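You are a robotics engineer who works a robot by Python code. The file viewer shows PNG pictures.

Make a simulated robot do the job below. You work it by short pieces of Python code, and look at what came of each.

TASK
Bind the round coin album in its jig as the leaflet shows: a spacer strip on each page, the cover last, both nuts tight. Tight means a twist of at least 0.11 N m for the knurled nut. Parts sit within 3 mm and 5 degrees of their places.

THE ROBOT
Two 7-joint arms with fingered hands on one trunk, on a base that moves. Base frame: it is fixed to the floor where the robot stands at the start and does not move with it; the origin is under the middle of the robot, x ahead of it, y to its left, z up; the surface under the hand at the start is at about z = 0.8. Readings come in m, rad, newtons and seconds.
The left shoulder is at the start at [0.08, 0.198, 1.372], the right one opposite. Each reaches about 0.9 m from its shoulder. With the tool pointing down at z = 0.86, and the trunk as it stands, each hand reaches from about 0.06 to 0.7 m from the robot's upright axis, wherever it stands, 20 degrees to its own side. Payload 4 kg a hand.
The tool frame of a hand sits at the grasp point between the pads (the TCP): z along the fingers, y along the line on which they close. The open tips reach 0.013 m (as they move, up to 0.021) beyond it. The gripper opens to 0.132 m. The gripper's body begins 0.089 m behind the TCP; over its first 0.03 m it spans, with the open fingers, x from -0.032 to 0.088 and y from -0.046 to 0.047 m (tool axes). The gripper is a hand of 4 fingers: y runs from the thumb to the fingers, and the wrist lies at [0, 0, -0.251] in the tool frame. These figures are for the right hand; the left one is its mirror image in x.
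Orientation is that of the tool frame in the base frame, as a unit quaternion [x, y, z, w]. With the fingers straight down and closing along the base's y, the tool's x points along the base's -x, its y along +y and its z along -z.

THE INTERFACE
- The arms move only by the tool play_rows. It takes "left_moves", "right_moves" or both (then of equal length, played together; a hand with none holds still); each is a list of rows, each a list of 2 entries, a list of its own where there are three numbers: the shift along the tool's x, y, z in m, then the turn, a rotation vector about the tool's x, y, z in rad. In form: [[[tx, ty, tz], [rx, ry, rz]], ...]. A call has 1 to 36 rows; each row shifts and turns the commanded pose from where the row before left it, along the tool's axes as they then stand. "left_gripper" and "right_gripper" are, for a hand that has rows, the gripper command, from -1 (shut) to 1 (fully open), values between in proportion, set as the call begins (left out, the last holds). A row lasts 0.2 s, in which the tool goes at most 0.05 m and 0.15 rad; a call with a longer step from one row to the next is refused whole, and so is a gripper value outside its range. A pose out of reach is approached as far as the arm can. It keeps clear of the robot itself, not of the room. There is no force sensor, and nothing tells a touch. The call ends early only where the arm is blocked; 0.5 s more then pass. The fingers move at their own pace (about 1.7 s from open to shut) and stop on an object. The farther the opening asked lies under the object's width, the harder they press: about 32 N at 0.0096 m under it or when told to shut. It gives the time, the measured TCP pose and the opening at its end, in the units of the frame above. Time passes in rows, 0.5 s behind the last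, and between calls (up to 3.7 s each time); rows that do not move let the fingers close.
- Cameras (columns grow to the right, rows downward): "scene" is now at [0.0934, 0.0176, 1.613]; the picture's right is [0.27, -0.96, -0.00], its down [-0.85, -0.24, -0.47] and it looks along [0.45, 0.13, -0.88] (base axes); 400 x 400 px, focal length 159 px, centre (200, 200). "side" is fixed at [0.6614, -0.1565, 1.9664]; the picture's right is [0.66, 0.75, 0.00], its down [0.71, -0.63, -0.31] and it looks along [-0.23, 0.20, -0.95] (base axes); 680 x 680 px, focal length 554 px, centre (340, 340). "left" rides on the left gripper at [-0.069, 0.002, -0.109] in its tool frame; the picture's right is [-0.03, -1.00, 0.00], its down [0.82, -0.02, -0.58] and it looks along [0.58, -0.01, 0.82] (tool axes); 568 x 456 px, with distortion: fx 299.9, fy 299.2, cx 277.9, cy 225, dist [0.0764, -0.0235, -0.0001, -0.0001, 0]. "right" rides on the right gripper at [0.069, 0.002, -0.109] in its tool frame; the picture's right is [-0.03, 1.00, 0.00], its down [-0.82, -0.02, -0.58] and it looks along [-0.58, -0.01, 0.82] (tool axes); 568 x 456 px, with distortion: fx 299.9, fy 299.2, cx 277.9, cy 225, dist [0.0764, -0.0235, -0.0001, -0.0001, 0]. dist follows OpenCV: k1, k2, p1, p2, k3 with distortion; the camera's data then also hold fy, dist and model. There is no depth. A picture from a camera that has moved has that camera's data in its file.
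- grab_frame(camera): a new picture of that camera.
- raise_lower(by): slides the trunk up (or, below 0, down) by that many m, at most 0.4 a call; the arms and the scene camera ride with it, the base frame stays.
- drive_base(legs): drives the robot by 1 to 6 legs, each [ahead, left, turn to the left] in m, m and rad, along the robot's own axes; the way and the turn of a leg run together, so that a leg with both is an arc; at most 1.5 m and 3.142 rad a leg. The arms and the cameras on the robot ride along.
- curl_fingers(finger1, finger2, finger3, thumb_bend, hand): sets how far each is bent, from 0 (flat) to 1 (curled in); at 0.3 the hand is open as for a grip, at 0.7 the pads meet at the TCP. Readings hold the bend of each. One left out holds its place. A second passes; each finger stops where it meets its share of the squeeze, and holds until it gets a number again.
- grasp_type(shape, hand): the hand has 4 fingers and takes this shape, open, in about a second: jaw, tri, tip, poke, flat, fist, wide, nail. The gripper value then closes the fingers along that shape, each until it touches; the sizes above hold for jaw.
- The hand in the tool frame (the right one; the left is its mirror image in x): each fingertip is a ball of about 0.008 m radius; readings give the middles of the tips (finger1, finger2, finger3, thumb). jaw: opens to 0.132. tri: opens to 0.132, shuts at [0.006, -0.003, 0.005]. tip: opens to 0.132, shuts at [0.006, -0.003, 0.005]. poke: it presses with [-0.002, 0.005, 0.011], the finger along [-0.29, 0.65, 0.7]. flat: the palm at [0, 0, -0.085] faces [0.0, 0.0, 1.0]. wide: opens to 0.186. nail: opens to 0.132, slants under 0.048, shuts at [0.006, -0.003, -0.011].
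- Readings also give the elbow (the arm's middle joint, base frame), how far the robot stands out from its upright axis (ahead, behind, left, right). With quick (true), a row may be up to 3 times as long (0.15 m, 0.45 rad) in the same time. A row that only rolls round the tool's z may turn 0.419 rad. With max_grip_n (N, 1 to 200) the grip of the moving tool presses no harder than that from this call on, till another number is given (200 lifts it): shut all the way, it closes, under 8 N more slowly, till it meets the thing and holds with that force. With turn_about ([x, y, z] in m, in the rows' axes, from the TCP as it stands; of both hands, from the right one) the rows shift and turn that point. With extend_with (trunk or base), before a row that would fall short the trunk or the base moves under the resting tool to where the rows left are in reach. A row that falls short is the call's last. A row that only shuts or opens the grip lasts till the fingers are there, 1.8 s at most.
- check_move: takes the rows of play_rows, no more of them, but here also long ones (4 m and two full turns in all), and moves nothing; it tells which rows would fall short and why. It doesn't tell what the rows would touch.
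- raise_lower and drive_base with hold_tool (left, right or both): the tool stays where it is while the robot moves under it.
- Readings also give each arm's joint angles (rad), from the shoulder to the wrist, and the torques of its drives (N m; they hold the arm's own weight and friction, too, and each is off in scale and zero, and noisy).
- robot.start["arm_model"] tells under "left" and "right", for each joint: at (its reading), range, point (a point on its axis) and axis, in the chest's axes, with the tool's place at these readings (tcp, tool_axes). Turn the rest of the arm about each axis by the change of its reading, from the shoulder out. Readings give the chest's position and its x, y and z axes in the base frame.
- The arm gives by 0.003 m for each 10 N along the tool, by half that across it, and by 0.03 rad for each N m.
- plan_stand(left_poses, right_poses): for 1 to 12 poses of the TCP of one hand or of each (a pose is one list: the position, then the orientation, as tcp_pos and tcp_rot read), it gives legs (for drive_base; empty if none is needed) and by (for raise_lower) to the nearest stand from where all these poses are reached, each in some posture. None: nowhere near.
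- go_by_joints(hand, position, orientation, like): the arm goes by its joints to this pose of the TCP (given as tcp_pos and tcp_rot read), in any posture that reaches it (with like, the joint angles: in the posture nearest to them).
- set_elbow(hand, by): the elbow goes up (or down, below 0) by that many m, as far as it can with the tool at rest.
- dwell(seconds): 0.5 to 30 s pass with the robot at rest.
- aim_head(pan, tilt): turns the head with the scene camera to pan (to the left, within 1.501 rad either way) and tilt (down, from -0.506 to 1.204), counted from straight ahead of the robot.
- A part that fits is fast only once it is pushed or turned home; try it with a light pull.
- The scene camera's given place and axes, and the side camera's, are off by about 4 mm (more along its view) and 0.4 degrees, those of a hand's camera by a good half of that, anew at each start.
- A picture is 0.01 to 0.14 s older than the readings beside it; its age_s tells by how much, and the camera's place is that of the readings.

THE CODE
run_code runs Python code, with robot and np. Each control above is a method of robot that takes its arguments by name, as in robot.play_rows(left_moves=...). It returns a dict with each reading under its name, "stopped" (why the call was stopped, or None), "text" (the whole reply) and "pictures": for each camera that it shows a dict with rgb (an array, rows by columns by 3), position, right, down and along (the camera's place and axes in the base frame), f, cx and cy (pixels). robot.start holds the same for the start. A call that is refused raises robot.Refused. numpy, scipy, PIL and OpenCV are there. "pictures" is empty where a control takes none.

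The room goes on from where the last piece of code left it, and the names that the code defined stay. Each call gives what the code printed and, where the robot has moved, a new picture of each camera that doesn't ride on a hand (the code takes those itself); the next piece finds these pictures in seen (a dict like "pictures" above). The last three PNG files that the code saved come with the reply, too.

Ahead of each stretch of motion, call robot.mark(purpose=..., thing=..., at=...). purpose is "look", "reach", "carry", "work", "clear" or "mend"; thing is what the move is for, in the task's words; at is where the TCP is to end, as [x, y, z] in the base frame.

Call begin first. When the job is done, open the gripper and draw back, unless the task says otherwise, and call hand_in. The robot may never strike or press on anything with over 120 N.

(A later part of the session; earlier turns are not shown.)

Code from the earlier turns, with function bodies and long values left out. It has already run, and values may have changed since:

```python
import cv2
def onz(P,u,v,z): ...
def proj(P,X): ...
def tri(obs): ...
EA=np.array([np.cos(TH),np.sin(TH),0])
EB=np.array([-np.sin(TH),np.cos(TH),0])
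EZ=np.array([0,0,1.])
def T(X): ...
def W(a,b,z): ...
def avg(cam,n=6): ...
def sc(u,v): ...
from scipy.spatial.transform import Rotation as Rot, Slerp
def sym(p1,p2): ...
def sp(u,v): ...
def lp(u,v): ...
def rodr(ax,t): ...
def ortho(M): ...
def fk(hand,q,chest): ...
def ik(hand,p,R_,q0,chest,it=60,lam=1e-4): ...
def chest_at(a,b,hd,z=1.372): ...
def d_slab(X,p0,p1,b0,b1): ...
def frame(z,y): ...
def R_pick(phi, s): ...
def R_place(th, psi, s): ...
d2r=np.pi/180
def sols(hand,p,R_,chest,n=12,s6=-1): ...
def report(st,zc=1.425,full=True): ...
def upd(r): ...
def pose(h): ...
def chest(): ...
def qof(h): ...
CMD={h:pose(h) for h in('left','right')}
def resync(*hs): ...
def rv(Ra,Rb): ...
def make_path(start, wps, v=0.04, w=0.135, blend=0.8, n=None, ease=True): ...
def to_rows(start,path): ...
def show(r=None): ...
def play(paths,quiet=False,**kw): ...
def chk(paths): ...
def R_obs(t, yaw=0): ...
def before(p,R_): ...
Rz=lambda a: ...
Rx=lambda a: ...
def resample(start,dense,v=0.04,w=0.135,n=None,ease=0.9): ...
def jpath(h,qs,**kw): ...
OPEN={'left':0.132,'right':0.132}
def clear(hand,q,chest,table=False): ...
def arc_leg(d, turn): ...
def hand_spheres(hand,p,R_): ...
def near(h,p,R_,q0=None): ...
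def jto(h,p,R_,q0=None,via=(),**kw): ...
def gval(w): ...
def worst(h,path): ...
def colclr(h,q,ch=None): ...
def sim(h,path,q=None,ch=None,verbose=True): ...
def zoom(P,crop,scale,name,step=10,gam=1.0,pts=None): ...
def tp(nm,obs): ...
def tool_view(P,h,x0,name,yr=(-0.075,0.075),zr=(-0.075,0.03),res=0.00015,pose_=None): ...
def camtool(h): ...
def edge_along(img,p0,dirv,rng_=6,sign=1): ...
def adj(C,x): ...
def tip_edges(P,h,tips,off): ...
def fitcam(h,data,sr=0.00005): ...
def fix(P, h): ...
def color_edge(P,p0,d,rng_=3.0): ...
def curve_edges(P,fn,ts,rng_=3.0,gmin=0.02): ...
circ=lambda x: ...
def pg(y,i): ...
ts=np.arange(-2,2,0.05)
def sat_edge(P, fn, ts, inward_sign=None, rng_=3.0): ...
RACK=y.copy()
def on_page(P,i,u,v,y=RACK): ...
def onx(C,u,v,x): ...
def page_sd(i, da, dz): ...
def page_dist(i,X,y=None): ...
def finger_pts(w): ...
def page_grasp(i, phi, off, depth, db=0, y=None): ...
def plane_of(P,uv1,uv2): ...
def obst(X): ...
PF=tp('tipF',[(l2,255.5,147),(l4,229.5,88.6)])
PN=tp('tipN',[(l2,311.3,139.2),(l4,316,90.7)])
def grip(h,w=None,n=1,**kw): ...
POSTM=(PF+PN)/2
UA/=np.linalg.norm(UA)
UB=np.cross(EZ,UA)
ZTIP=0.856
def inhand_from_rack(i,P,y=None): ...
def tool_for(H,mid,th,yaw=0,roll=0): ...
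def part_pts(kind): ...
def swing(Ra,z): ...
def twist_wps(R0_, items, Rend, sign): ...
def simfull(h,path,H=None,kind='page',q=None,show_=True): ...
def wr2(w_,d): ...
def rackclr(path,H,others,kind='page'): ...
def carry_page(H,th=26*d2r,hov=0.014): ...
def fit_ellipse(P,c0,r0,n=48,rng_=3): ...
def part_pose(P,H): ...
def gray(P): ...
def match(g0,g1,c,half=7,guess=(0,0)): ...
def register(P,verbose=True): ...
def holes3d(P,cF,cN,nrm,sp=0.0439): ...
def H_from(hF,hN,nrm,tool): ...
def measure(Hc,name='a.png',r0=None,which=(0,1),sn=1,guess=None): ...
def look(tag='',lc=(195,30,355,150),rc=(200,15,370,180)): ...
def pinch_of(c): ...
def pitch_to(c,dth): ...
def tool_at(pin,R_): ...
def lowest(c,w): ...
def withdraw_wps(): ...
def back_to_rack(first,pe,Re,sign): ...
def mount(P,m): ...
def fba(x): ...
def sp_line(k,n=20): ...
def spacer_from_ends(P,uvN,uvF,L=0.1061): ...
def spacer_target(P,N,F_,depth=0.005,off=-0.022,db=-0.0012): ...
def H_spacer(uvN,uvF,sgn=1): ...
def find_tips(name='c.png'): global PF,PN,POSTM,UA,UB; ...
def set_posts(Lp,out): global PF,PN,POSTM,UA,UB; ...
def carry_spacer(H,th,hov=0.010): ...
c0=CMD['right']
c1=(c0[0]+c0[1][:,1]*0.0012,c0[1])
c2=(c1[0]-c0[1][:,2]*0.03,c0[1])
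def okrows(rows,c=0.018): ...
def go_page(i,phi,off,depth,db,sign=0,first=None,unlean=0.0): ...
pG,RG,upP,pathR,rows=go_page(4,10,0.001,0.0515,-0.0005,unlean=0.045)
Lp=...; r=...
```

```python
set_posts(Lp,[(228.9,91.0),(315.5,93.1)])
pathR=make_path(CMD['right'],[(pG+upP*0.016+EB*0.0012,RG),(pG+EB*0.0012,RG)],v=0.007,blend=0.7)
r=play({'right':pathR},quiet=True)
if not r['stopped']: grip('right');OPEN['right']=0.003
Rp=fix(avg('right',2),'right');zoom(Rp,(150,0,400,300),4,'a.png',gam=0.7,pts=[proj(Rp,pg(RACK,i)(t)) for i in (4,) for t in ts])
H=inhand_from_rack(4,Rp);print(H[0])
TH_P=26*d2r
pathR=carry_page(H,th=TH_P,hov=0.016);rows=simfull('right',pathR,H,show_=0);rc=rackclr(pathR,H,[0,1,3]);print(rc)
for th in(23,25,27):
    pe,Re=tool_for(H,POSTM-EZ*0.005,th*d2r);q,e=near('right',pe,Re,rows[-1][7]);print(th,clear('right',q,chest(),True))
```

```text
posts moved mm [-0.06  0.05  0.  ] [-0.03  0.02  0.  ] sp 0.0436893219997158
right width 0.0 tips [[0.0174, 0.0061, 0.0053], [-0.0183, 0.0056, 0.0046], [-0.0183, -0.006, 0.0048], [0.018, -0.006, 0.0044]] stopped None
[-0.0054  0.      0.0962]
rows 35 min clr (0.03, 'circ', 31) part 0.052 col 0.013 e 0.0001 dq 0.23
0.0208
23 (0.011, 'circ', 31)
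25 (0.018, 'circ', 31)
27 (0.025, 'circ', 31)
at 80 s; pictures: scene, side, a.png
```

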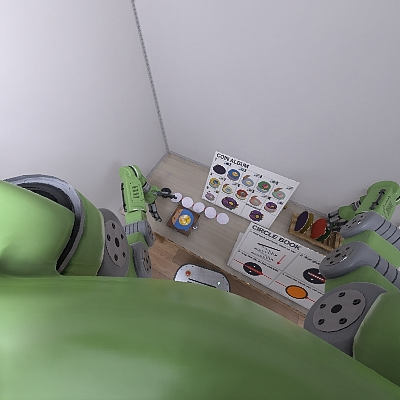

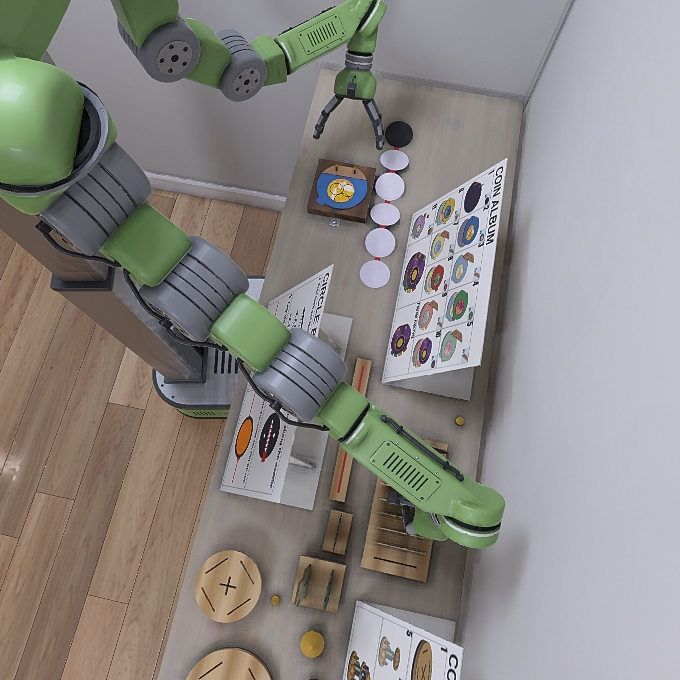

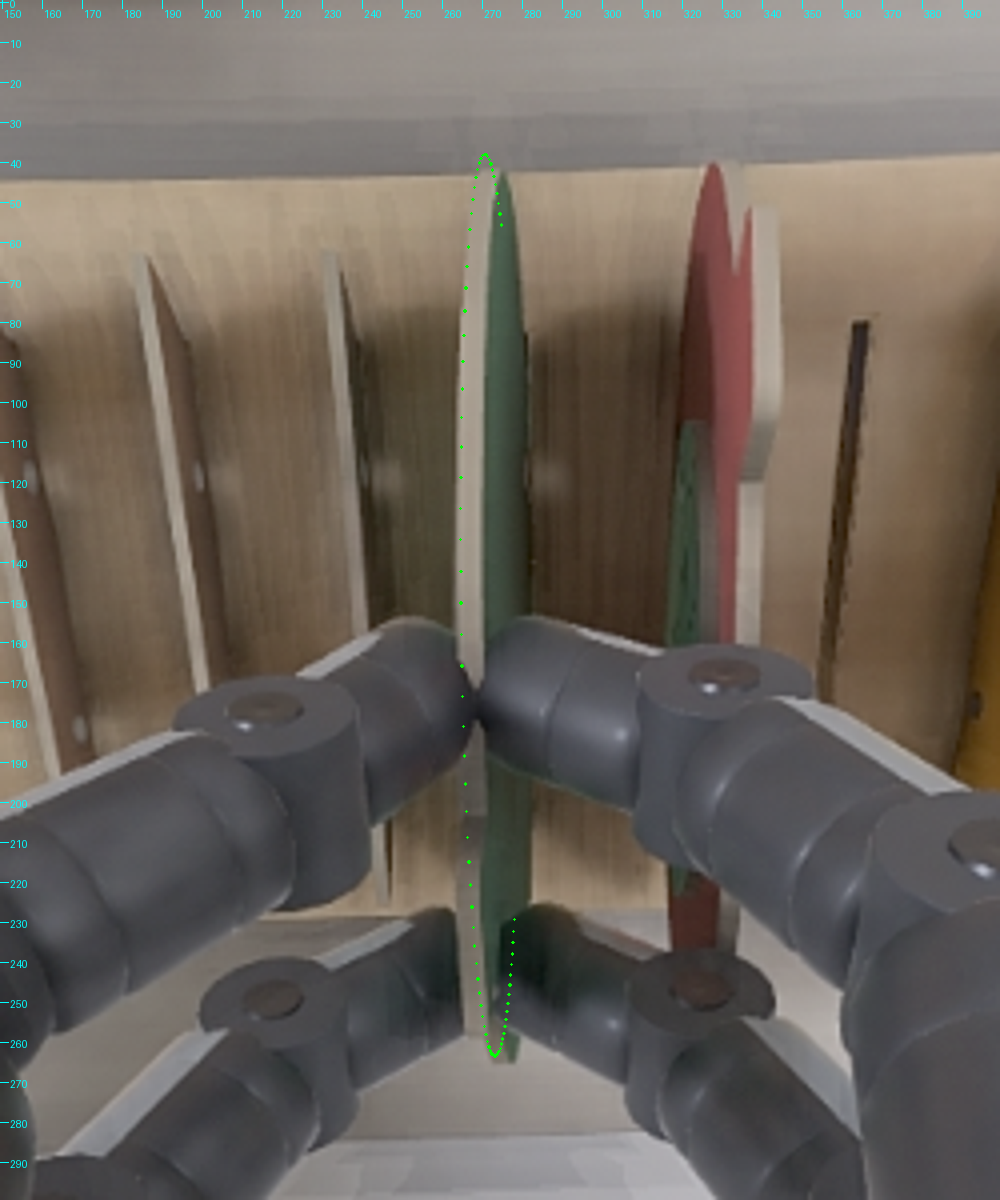

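```python
H=(H[0]+[-0.0015,0,-0.001],H[1])
pathR=carry_page(H,th=TH_P,hov=0.021);rows=simfull('right',pathR,H,show_=0)
def show_pred(H):
    Lp,Rp=look(lc=(170,10,380,150),rc=(200,15,370,280))
    o=CMD['right'][0]+CMD['right'][1]@H[0];Rw=CMD['right'][1]@H[1];print([proj(Lp,o+Rw@[s_*0.022,0,0]) for s_ in(1,-1)]);return Lp,Rp
if okrows(rows):
    robot.mark(purpose='carry',thing='green page',at=[float(x) for x in tool_for(H,POSTM-EZ*0.005,TH_P)[0]])
    r=play({'right':pathR});Lp,Rp=show_pred(H)
```

```text
rows 35 min clr (0.031, 'circ', 31) part 0.051 col 0.013 e 0.0001 dq 0.23
left tab [0.2861 0.3106 0.8806] err mm [ 0.8  0.2 -1.1] mrad [-1.  2.  0.] w 0.1323 q [ 0.6  -0.04  0.6   1.    2.51  2.6   1.36] clr (0.079, 'wallL', 31)
right tab [0.278  0.164  0.9197] err mm [ 0.3 -0.6  1.1] mrad [-1.  1.  1.] w 0.0007 q [-0.64 -0.85  1.18  0.91  1.4  -0.58  1.74] clr (0.031, 'circ', 31)
t 88.2 chest [-0.0411 -0.0597  1.4211]
reg 6 pts [-2.    1.22 -0.22  0.19  0.51  0.08] res px 0.22
[array([220.8086,  66.226 ]), array([322.7919,  68.8302])]
at 88 s; pictures: scene, side, a.png, b.png
```

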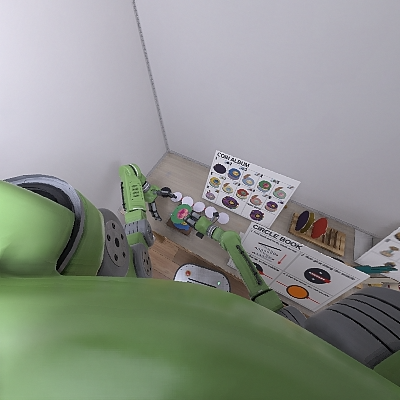

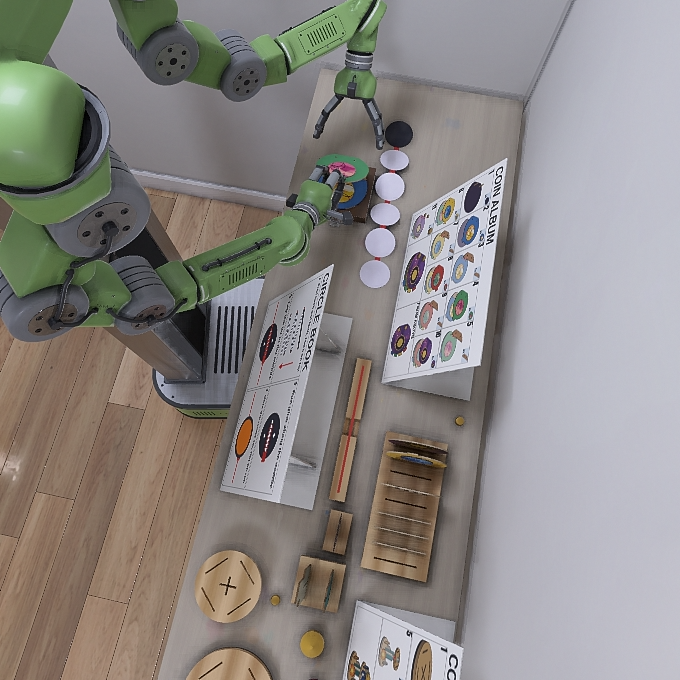

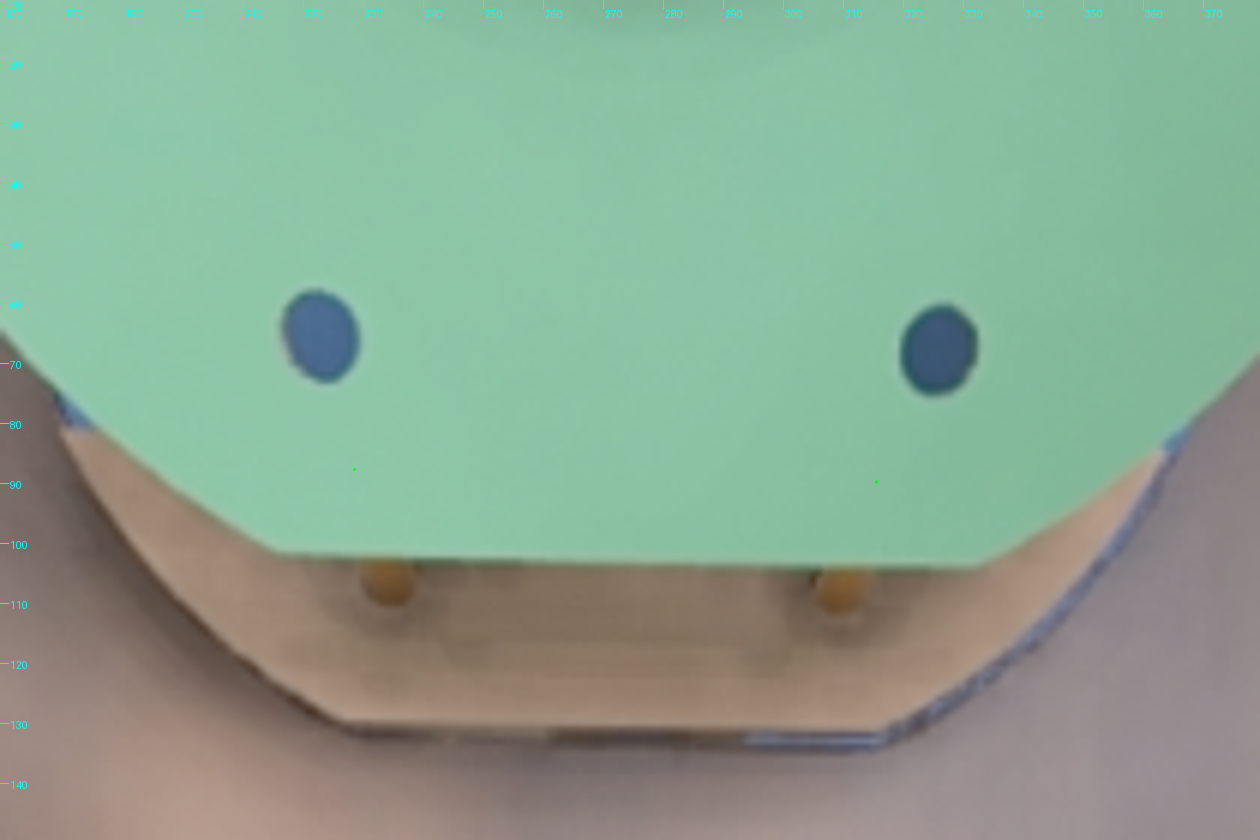

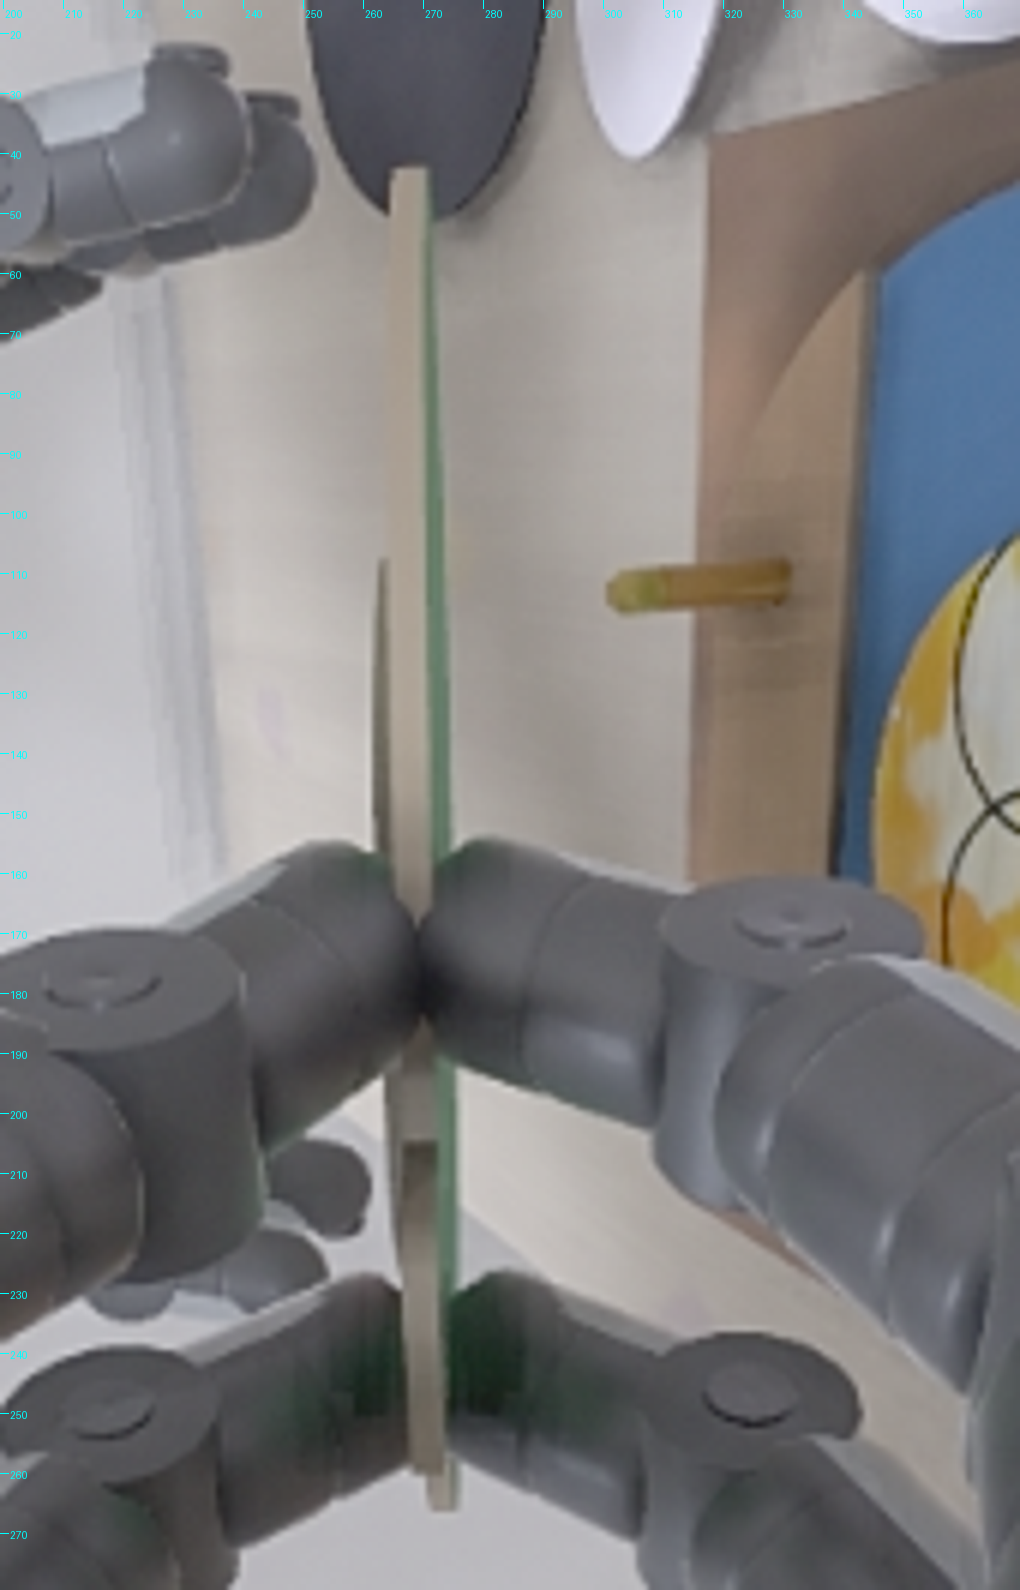

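```python
def thread(H0,th,h1,h2,tol=0.0015):
    Hc,Lp,Rp,hh=measure(H0,'c.png')
    pe,Re=tool_for(Hc,POSTM+EZ*h1,th)
    r=play({'right':make_path(CMD['right'],[(pe,Re)],v=0.006,w=0.03,blend=0.6)},quiet=True)
    Hc,Lp,Rp,hh=measure(Hc,'c.png')
    err=max(np.linalg.norm((hh[0]-PF)[:2]),np.linalg.norm((hh[1]-PN)[:2]));dz=(hh[0]+hh[1])[2]/2-ZTIP
    if err>tol or abs(dz-h1)>0.002: print('NOT threading',err,dz);return Hc,False
    pe,Re=tool_for(Hc,POSTM+EZ*h2,th)
    r=play({'right':make_path(CMD['right'],[(pe+EZ*(0.002-h2),Re),(pe,Re)],v=0.0025,w=0.03,blend=0.5)})
    return Hc,True
Hc,ok=thread(H,TH_P,0.0045,-0.0048)
Lp,Rp=look(rc=(200,15,370,280))
```

```text
reg 6 pts [-2.    1.22 -0.22  0.16  0.54  0.08] res px 0.23
hole [223.    65.49] [ 12.5  15.8 159.9] pred [220.8  66.2]
hole [326.    67.95] [12.8 15.3 17.4] pred [322.8  68.8]
holes - tips mm [-1.07  0.47 22.63] [-1.28  0.4  22.6 ] off tool plane mm 1.42
reg 6 pts [-2.04  1.14 -0.37  0.02  0.58  0.09] res px 0.75
hole [224.89  80.82] [ 10.8  12.4 155.7] pred [226.3  83.9]
hole [315.03  82.81] [10.9 11.8 43.3] pred [316.7  86.1]
holes - tips mm [ 0.9  -1.51  4.29] [ 0.69 -1.6   4.39] off tool plane mm 2.46
NOT threading 0.0017596217108486161 0.004339151908387628
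reg 6 pts [-2.03  1.14 -0.38  0.03  0.58  0.05] res px 0.73
at 90 s; pictures: scene, side, c.png, a.png, b.png
```

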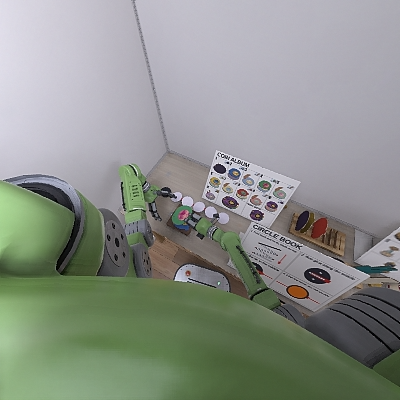

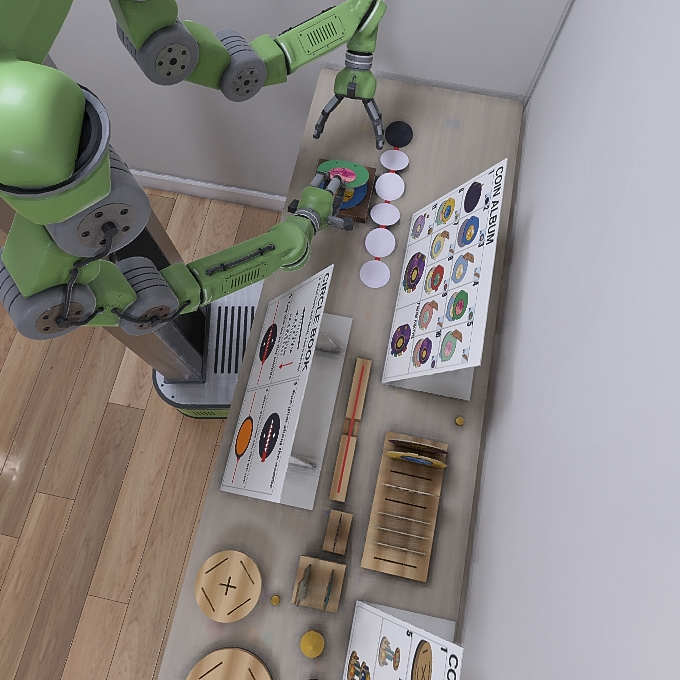

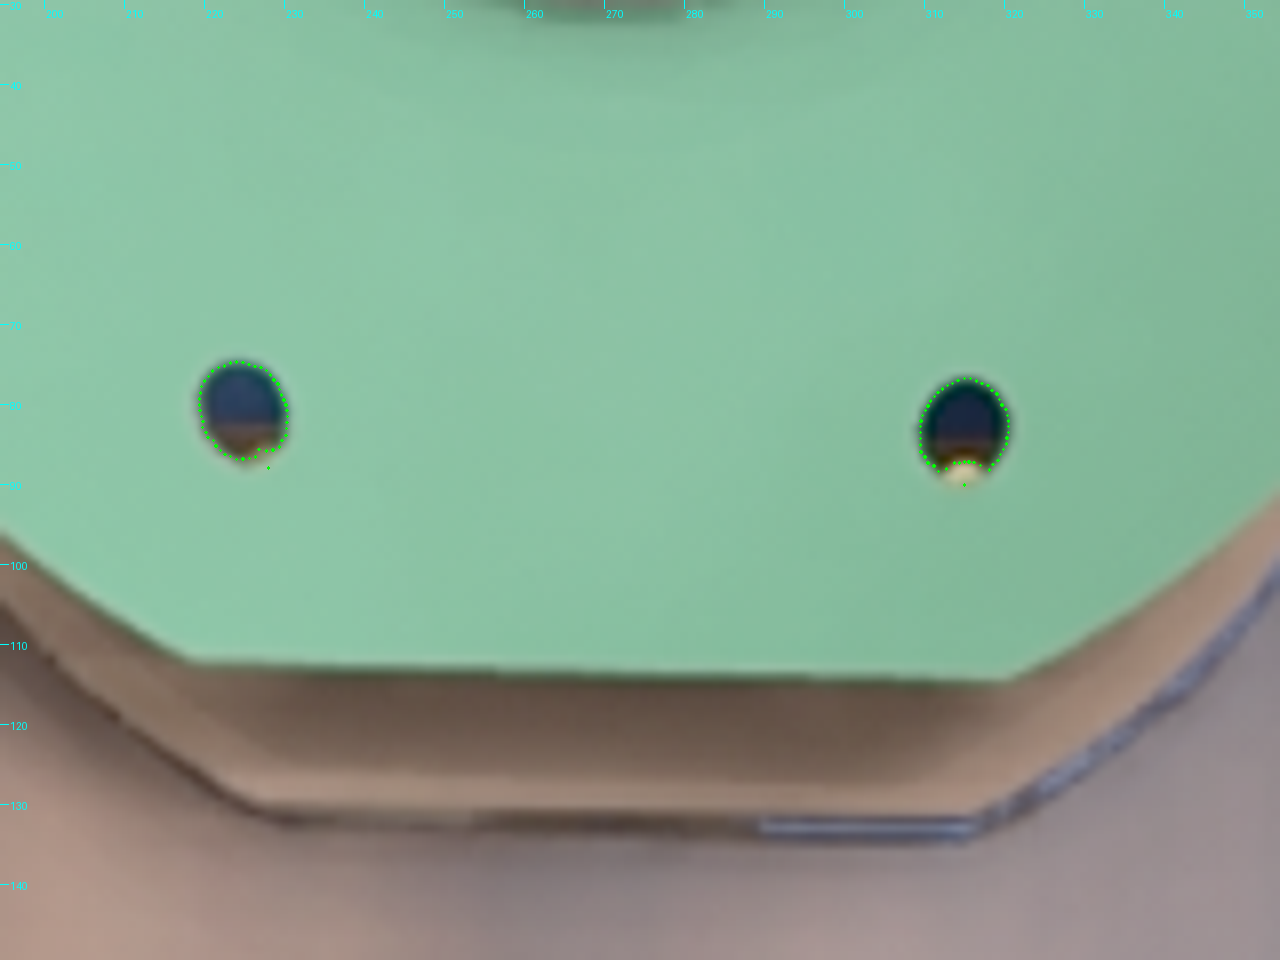

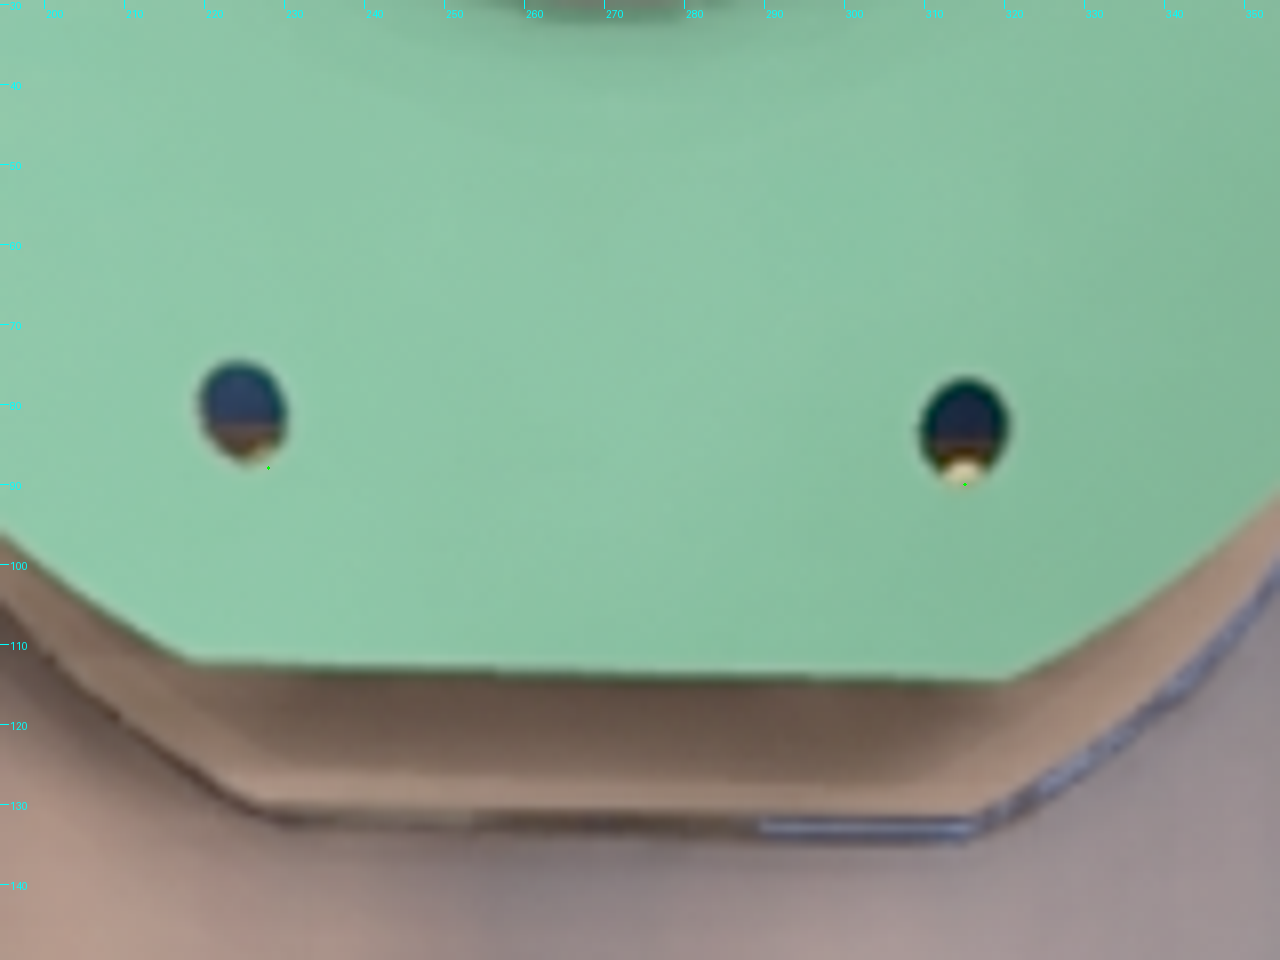

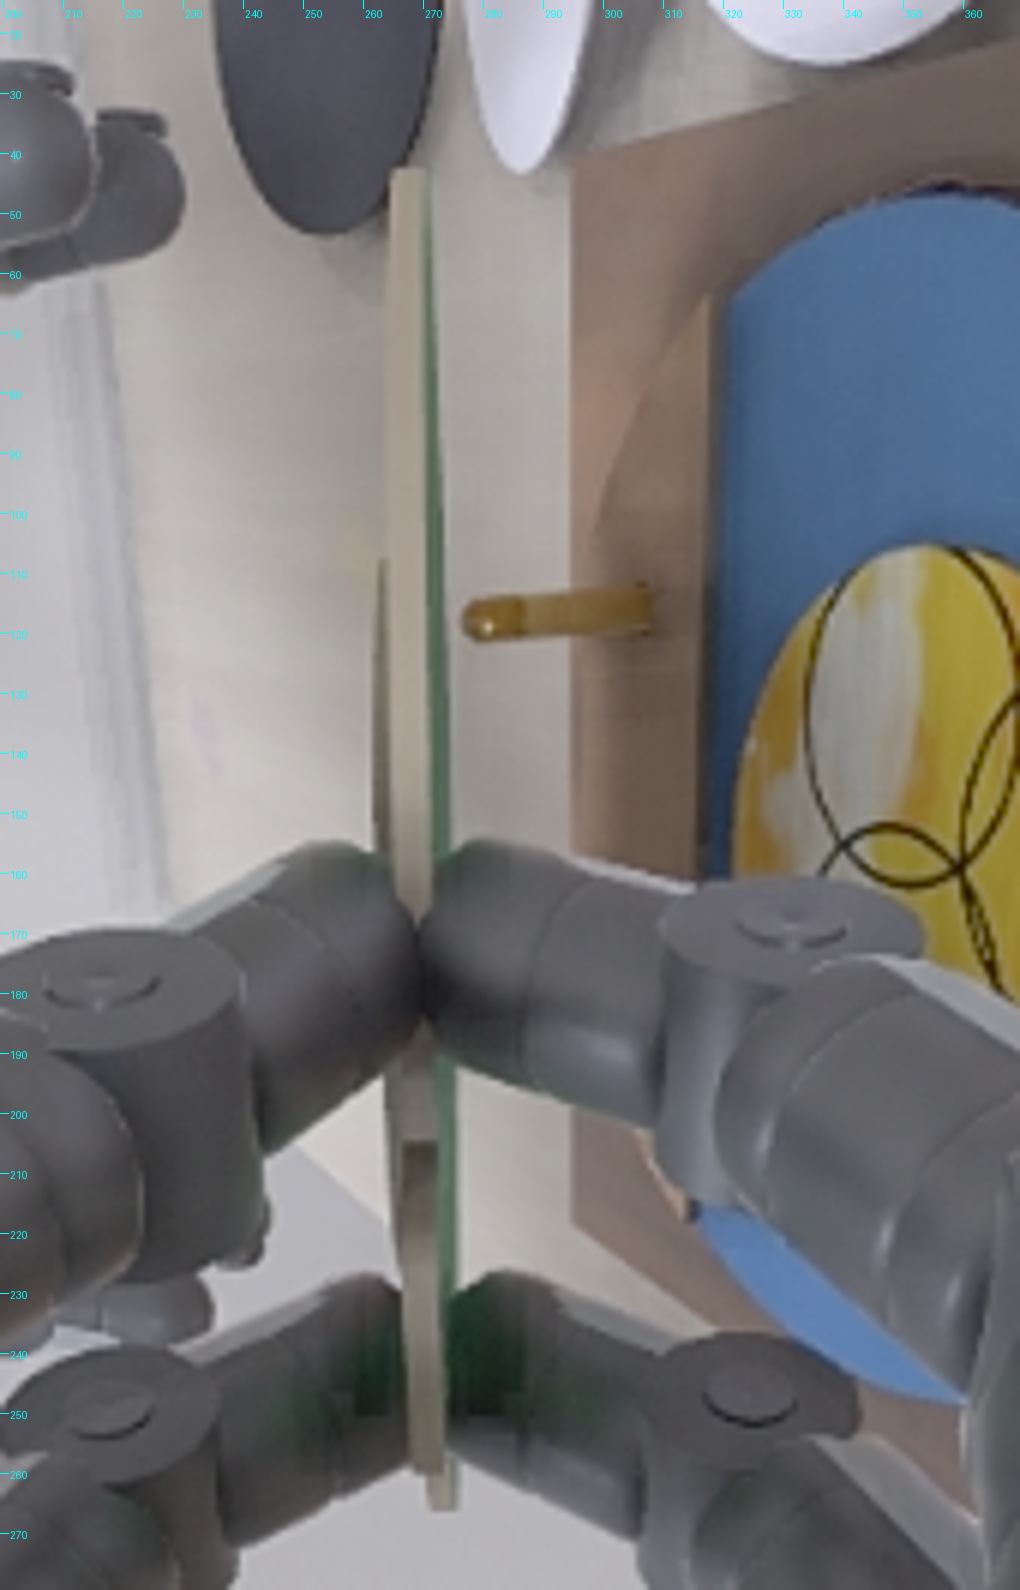

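```python
def fit_ellipse(P,c0,r0,n=48,rng_=3):
    c=np.array(c0,float);rad=np.full(n,float(r0));an=np.arange(n)*2*np.pi/n
    for it in range(4):
        pts=[]
        for a,r_ in zip(an,rad):
            d=np.array([np.cos(a),np.sin(a)]);p_,g,ok=color_edge(P,c+d*r_,d,rng_ if it<2 else 1.3)
            if ok: pts.append(p_)
        pts=np.array(pts,np.float32);keep=np.ones(len(pts),bool)
        for k in range(3):
            (cx,cy),(w_,h_),ang=cv2.fitEllipse(pts[keep]);c=np.array([cx,cy])
            v=pts-c;aa=np.arctan2(v[:,1],v[:,0])-ang*d2r;res=np.hypot(*v.T)-1/np.sqrt((np.cos(aa)/(w_/2))**2+(np.sin(aa)/(h_/2))**2)
            keep=res>np.percentile(res,7*(k+1))
        aa=an-ang*d2r;rad=1/np.sqrt((np.cos(aa)/(w_/2))**2+(np.sin(aa)/(h_/2))**2)
    return c,(w_,h_,ang),pts[keep]
Hc,ok=thread(Hc,TH_P,0.0032,-0.0048,tol=0.0011)
Lp,Rp=look(rc=(200,15,370,280))
```

```text
reg 6 pts [-2.05  1.16 -0.19  0.03  0.51  0.01] res px 0.85
hole [224.92  80.91] [ 10.7  12.7 156.5] pred [224.9  81. ]
hole [315.01  83.38] [10.9 12.9 12.5] pred [315.1  82.9]
holes - tips mm [ 0.9  -1.47  4.45] [ 0.69 -1.36  4.46] off tool plane mm 2.63
reg 6 pts [-2.01  1.16 -0.31  0.09  0.6  -0.04] res px 0.67
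hole [229.27  85.46] [ 10.9  12.7 167. ] pred [226.8  85.1]
hole [318.63  87.41] [11.  12.9 30.3] pred [316.3  87.3]
holes - tips mm [-1.06  0.13  3.21] [-1.27  0.07  3.28] off tool plane mm 0.84
NOT threading 0.001275063804025873 0.0032485801178852025
reg 6 pts [-2.01  1.15 -0.31  0.1   0.6  -0.07] res px 0.65
at 90 s; pictures: scene, side, c.png, a.png, b.png
```

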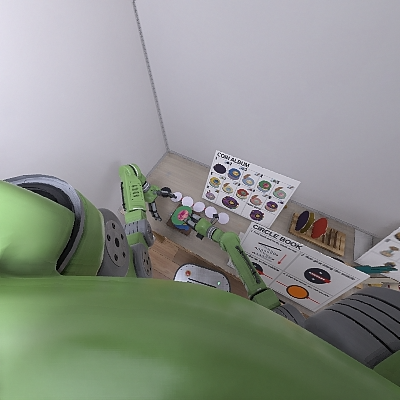

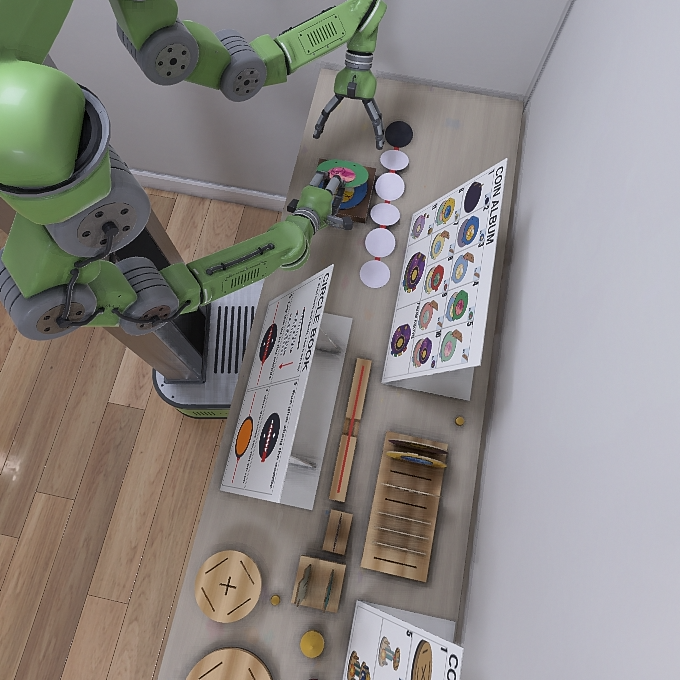

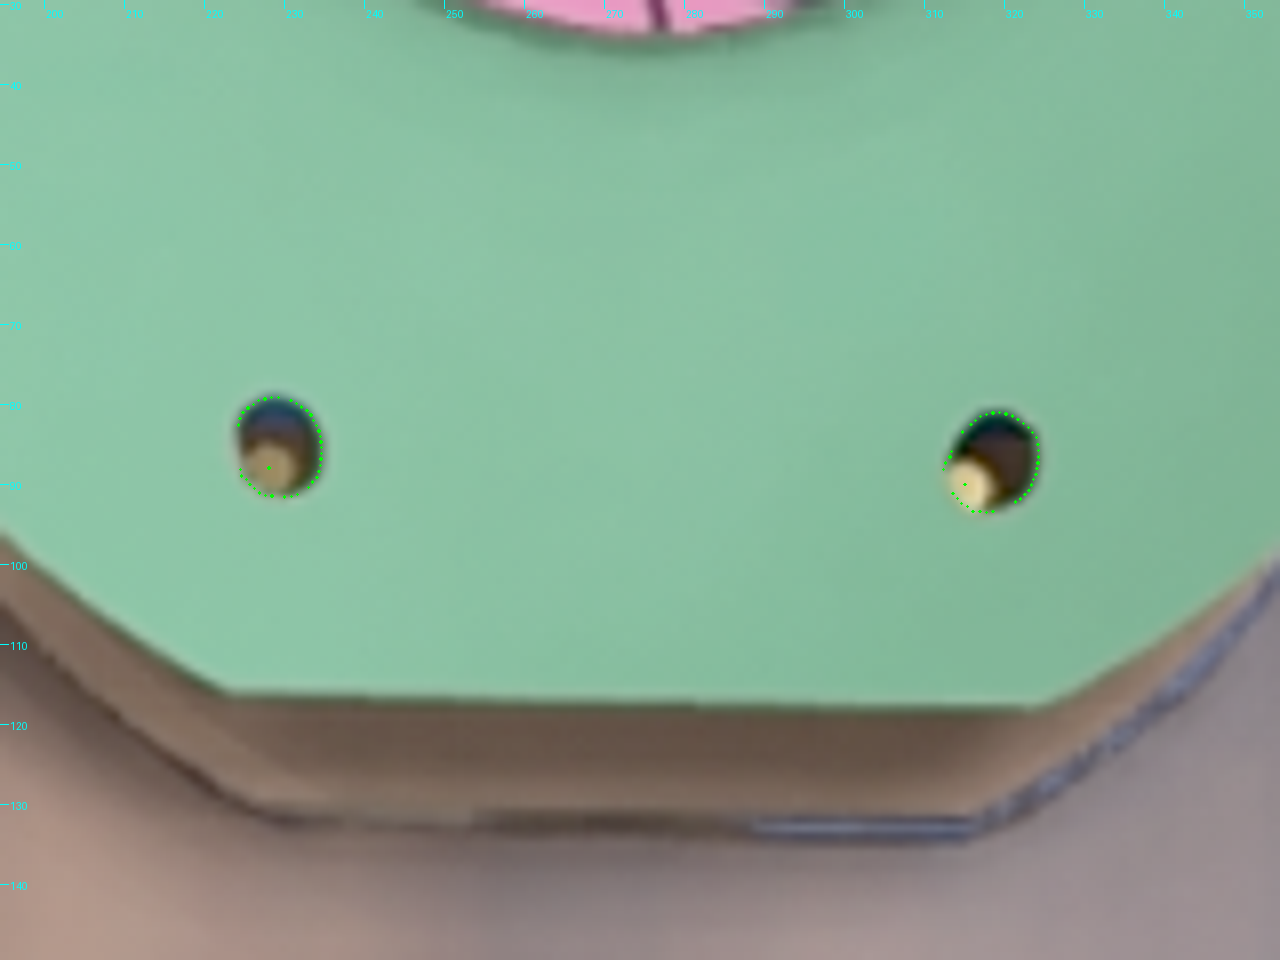

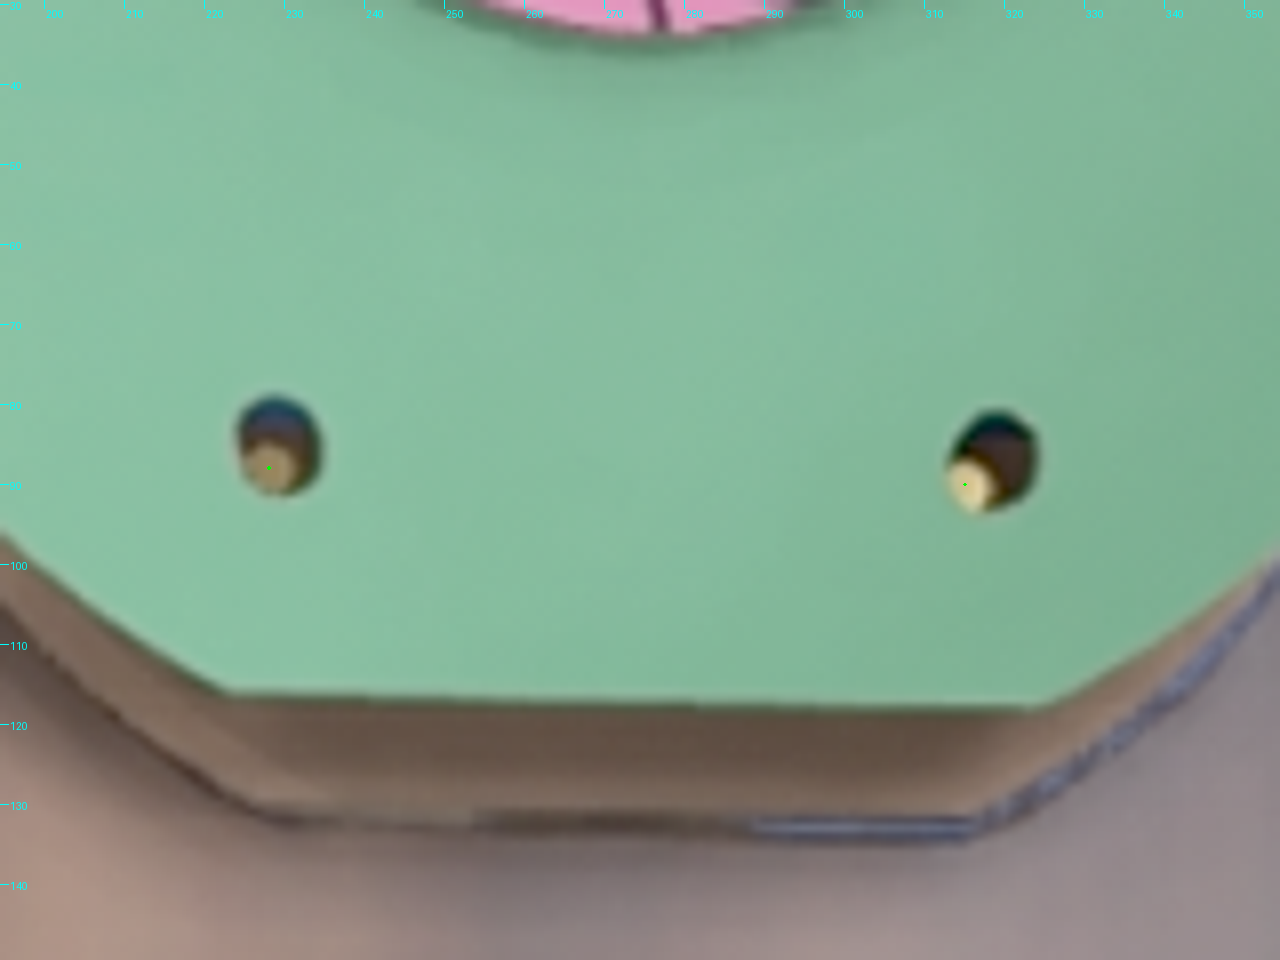

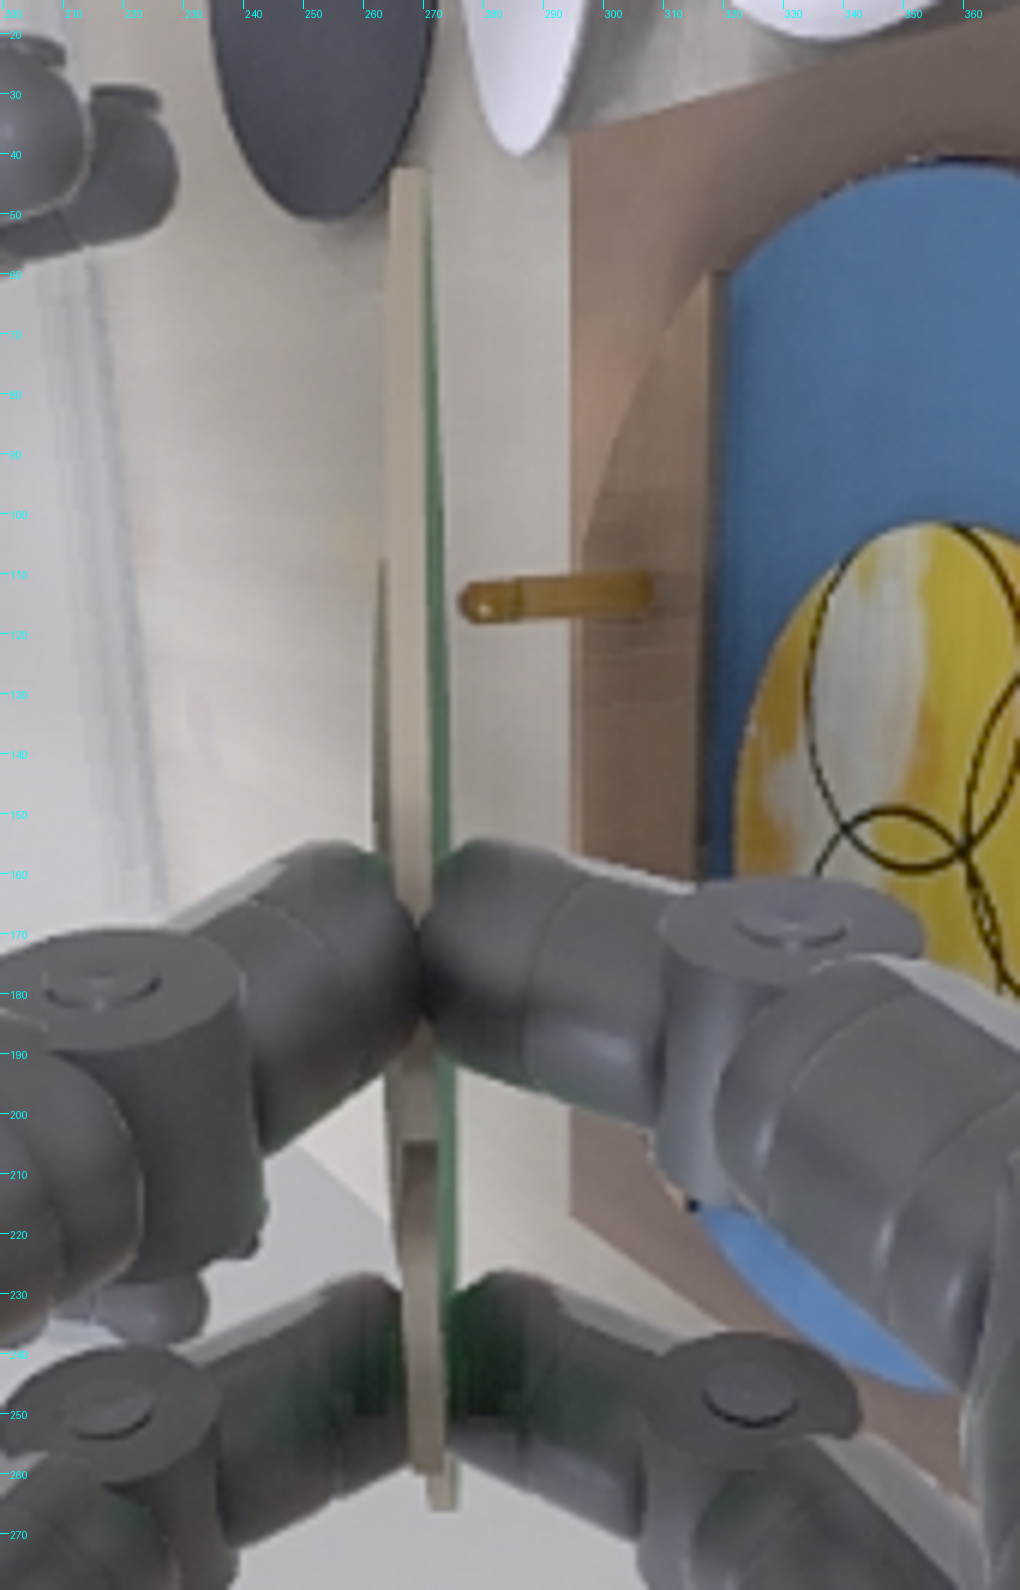

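```python
c0=CMD['right'];d=UA*0.0007-UB*0.0001
r=play({'right':make_path(c0,[(c0[0]+d-EZ*0.001,c0[1]),(c0[0]+d-EZ*0.008,c0[1])],v=0.0025,blend=0.5)})
Lp,Rp=look(rc=(200,15,370,180))
```

```text
left tab [0.2861 0.3104 0.8807] err mm [ 0.8  0.  -1. ] mrad [-1.  2.  0.] w 0.1323 q [ 0.6  -0.04  0.6   1.    2.51  2.6   1.36] clr (0.079, 'wallL', 31)
right tab [0.2798 0.1638 0.892 ] err mm [ 1.  -1.7  0.8] mrad [-2.  3.  1.] w 0.0008 q [-0.63 -0.75  1.05  0.89  1.49 -0.57  1.64] clr (0.018, 'circ', 31)
t 91.6 chest [-0.0413 -0.0599  1.4211]
reg 6 pts [-1.89  1.07  0.11  0.43  1.83  1.19] res px 0.37
at 92 s; pictures: scene, side, a.png, b.png
```

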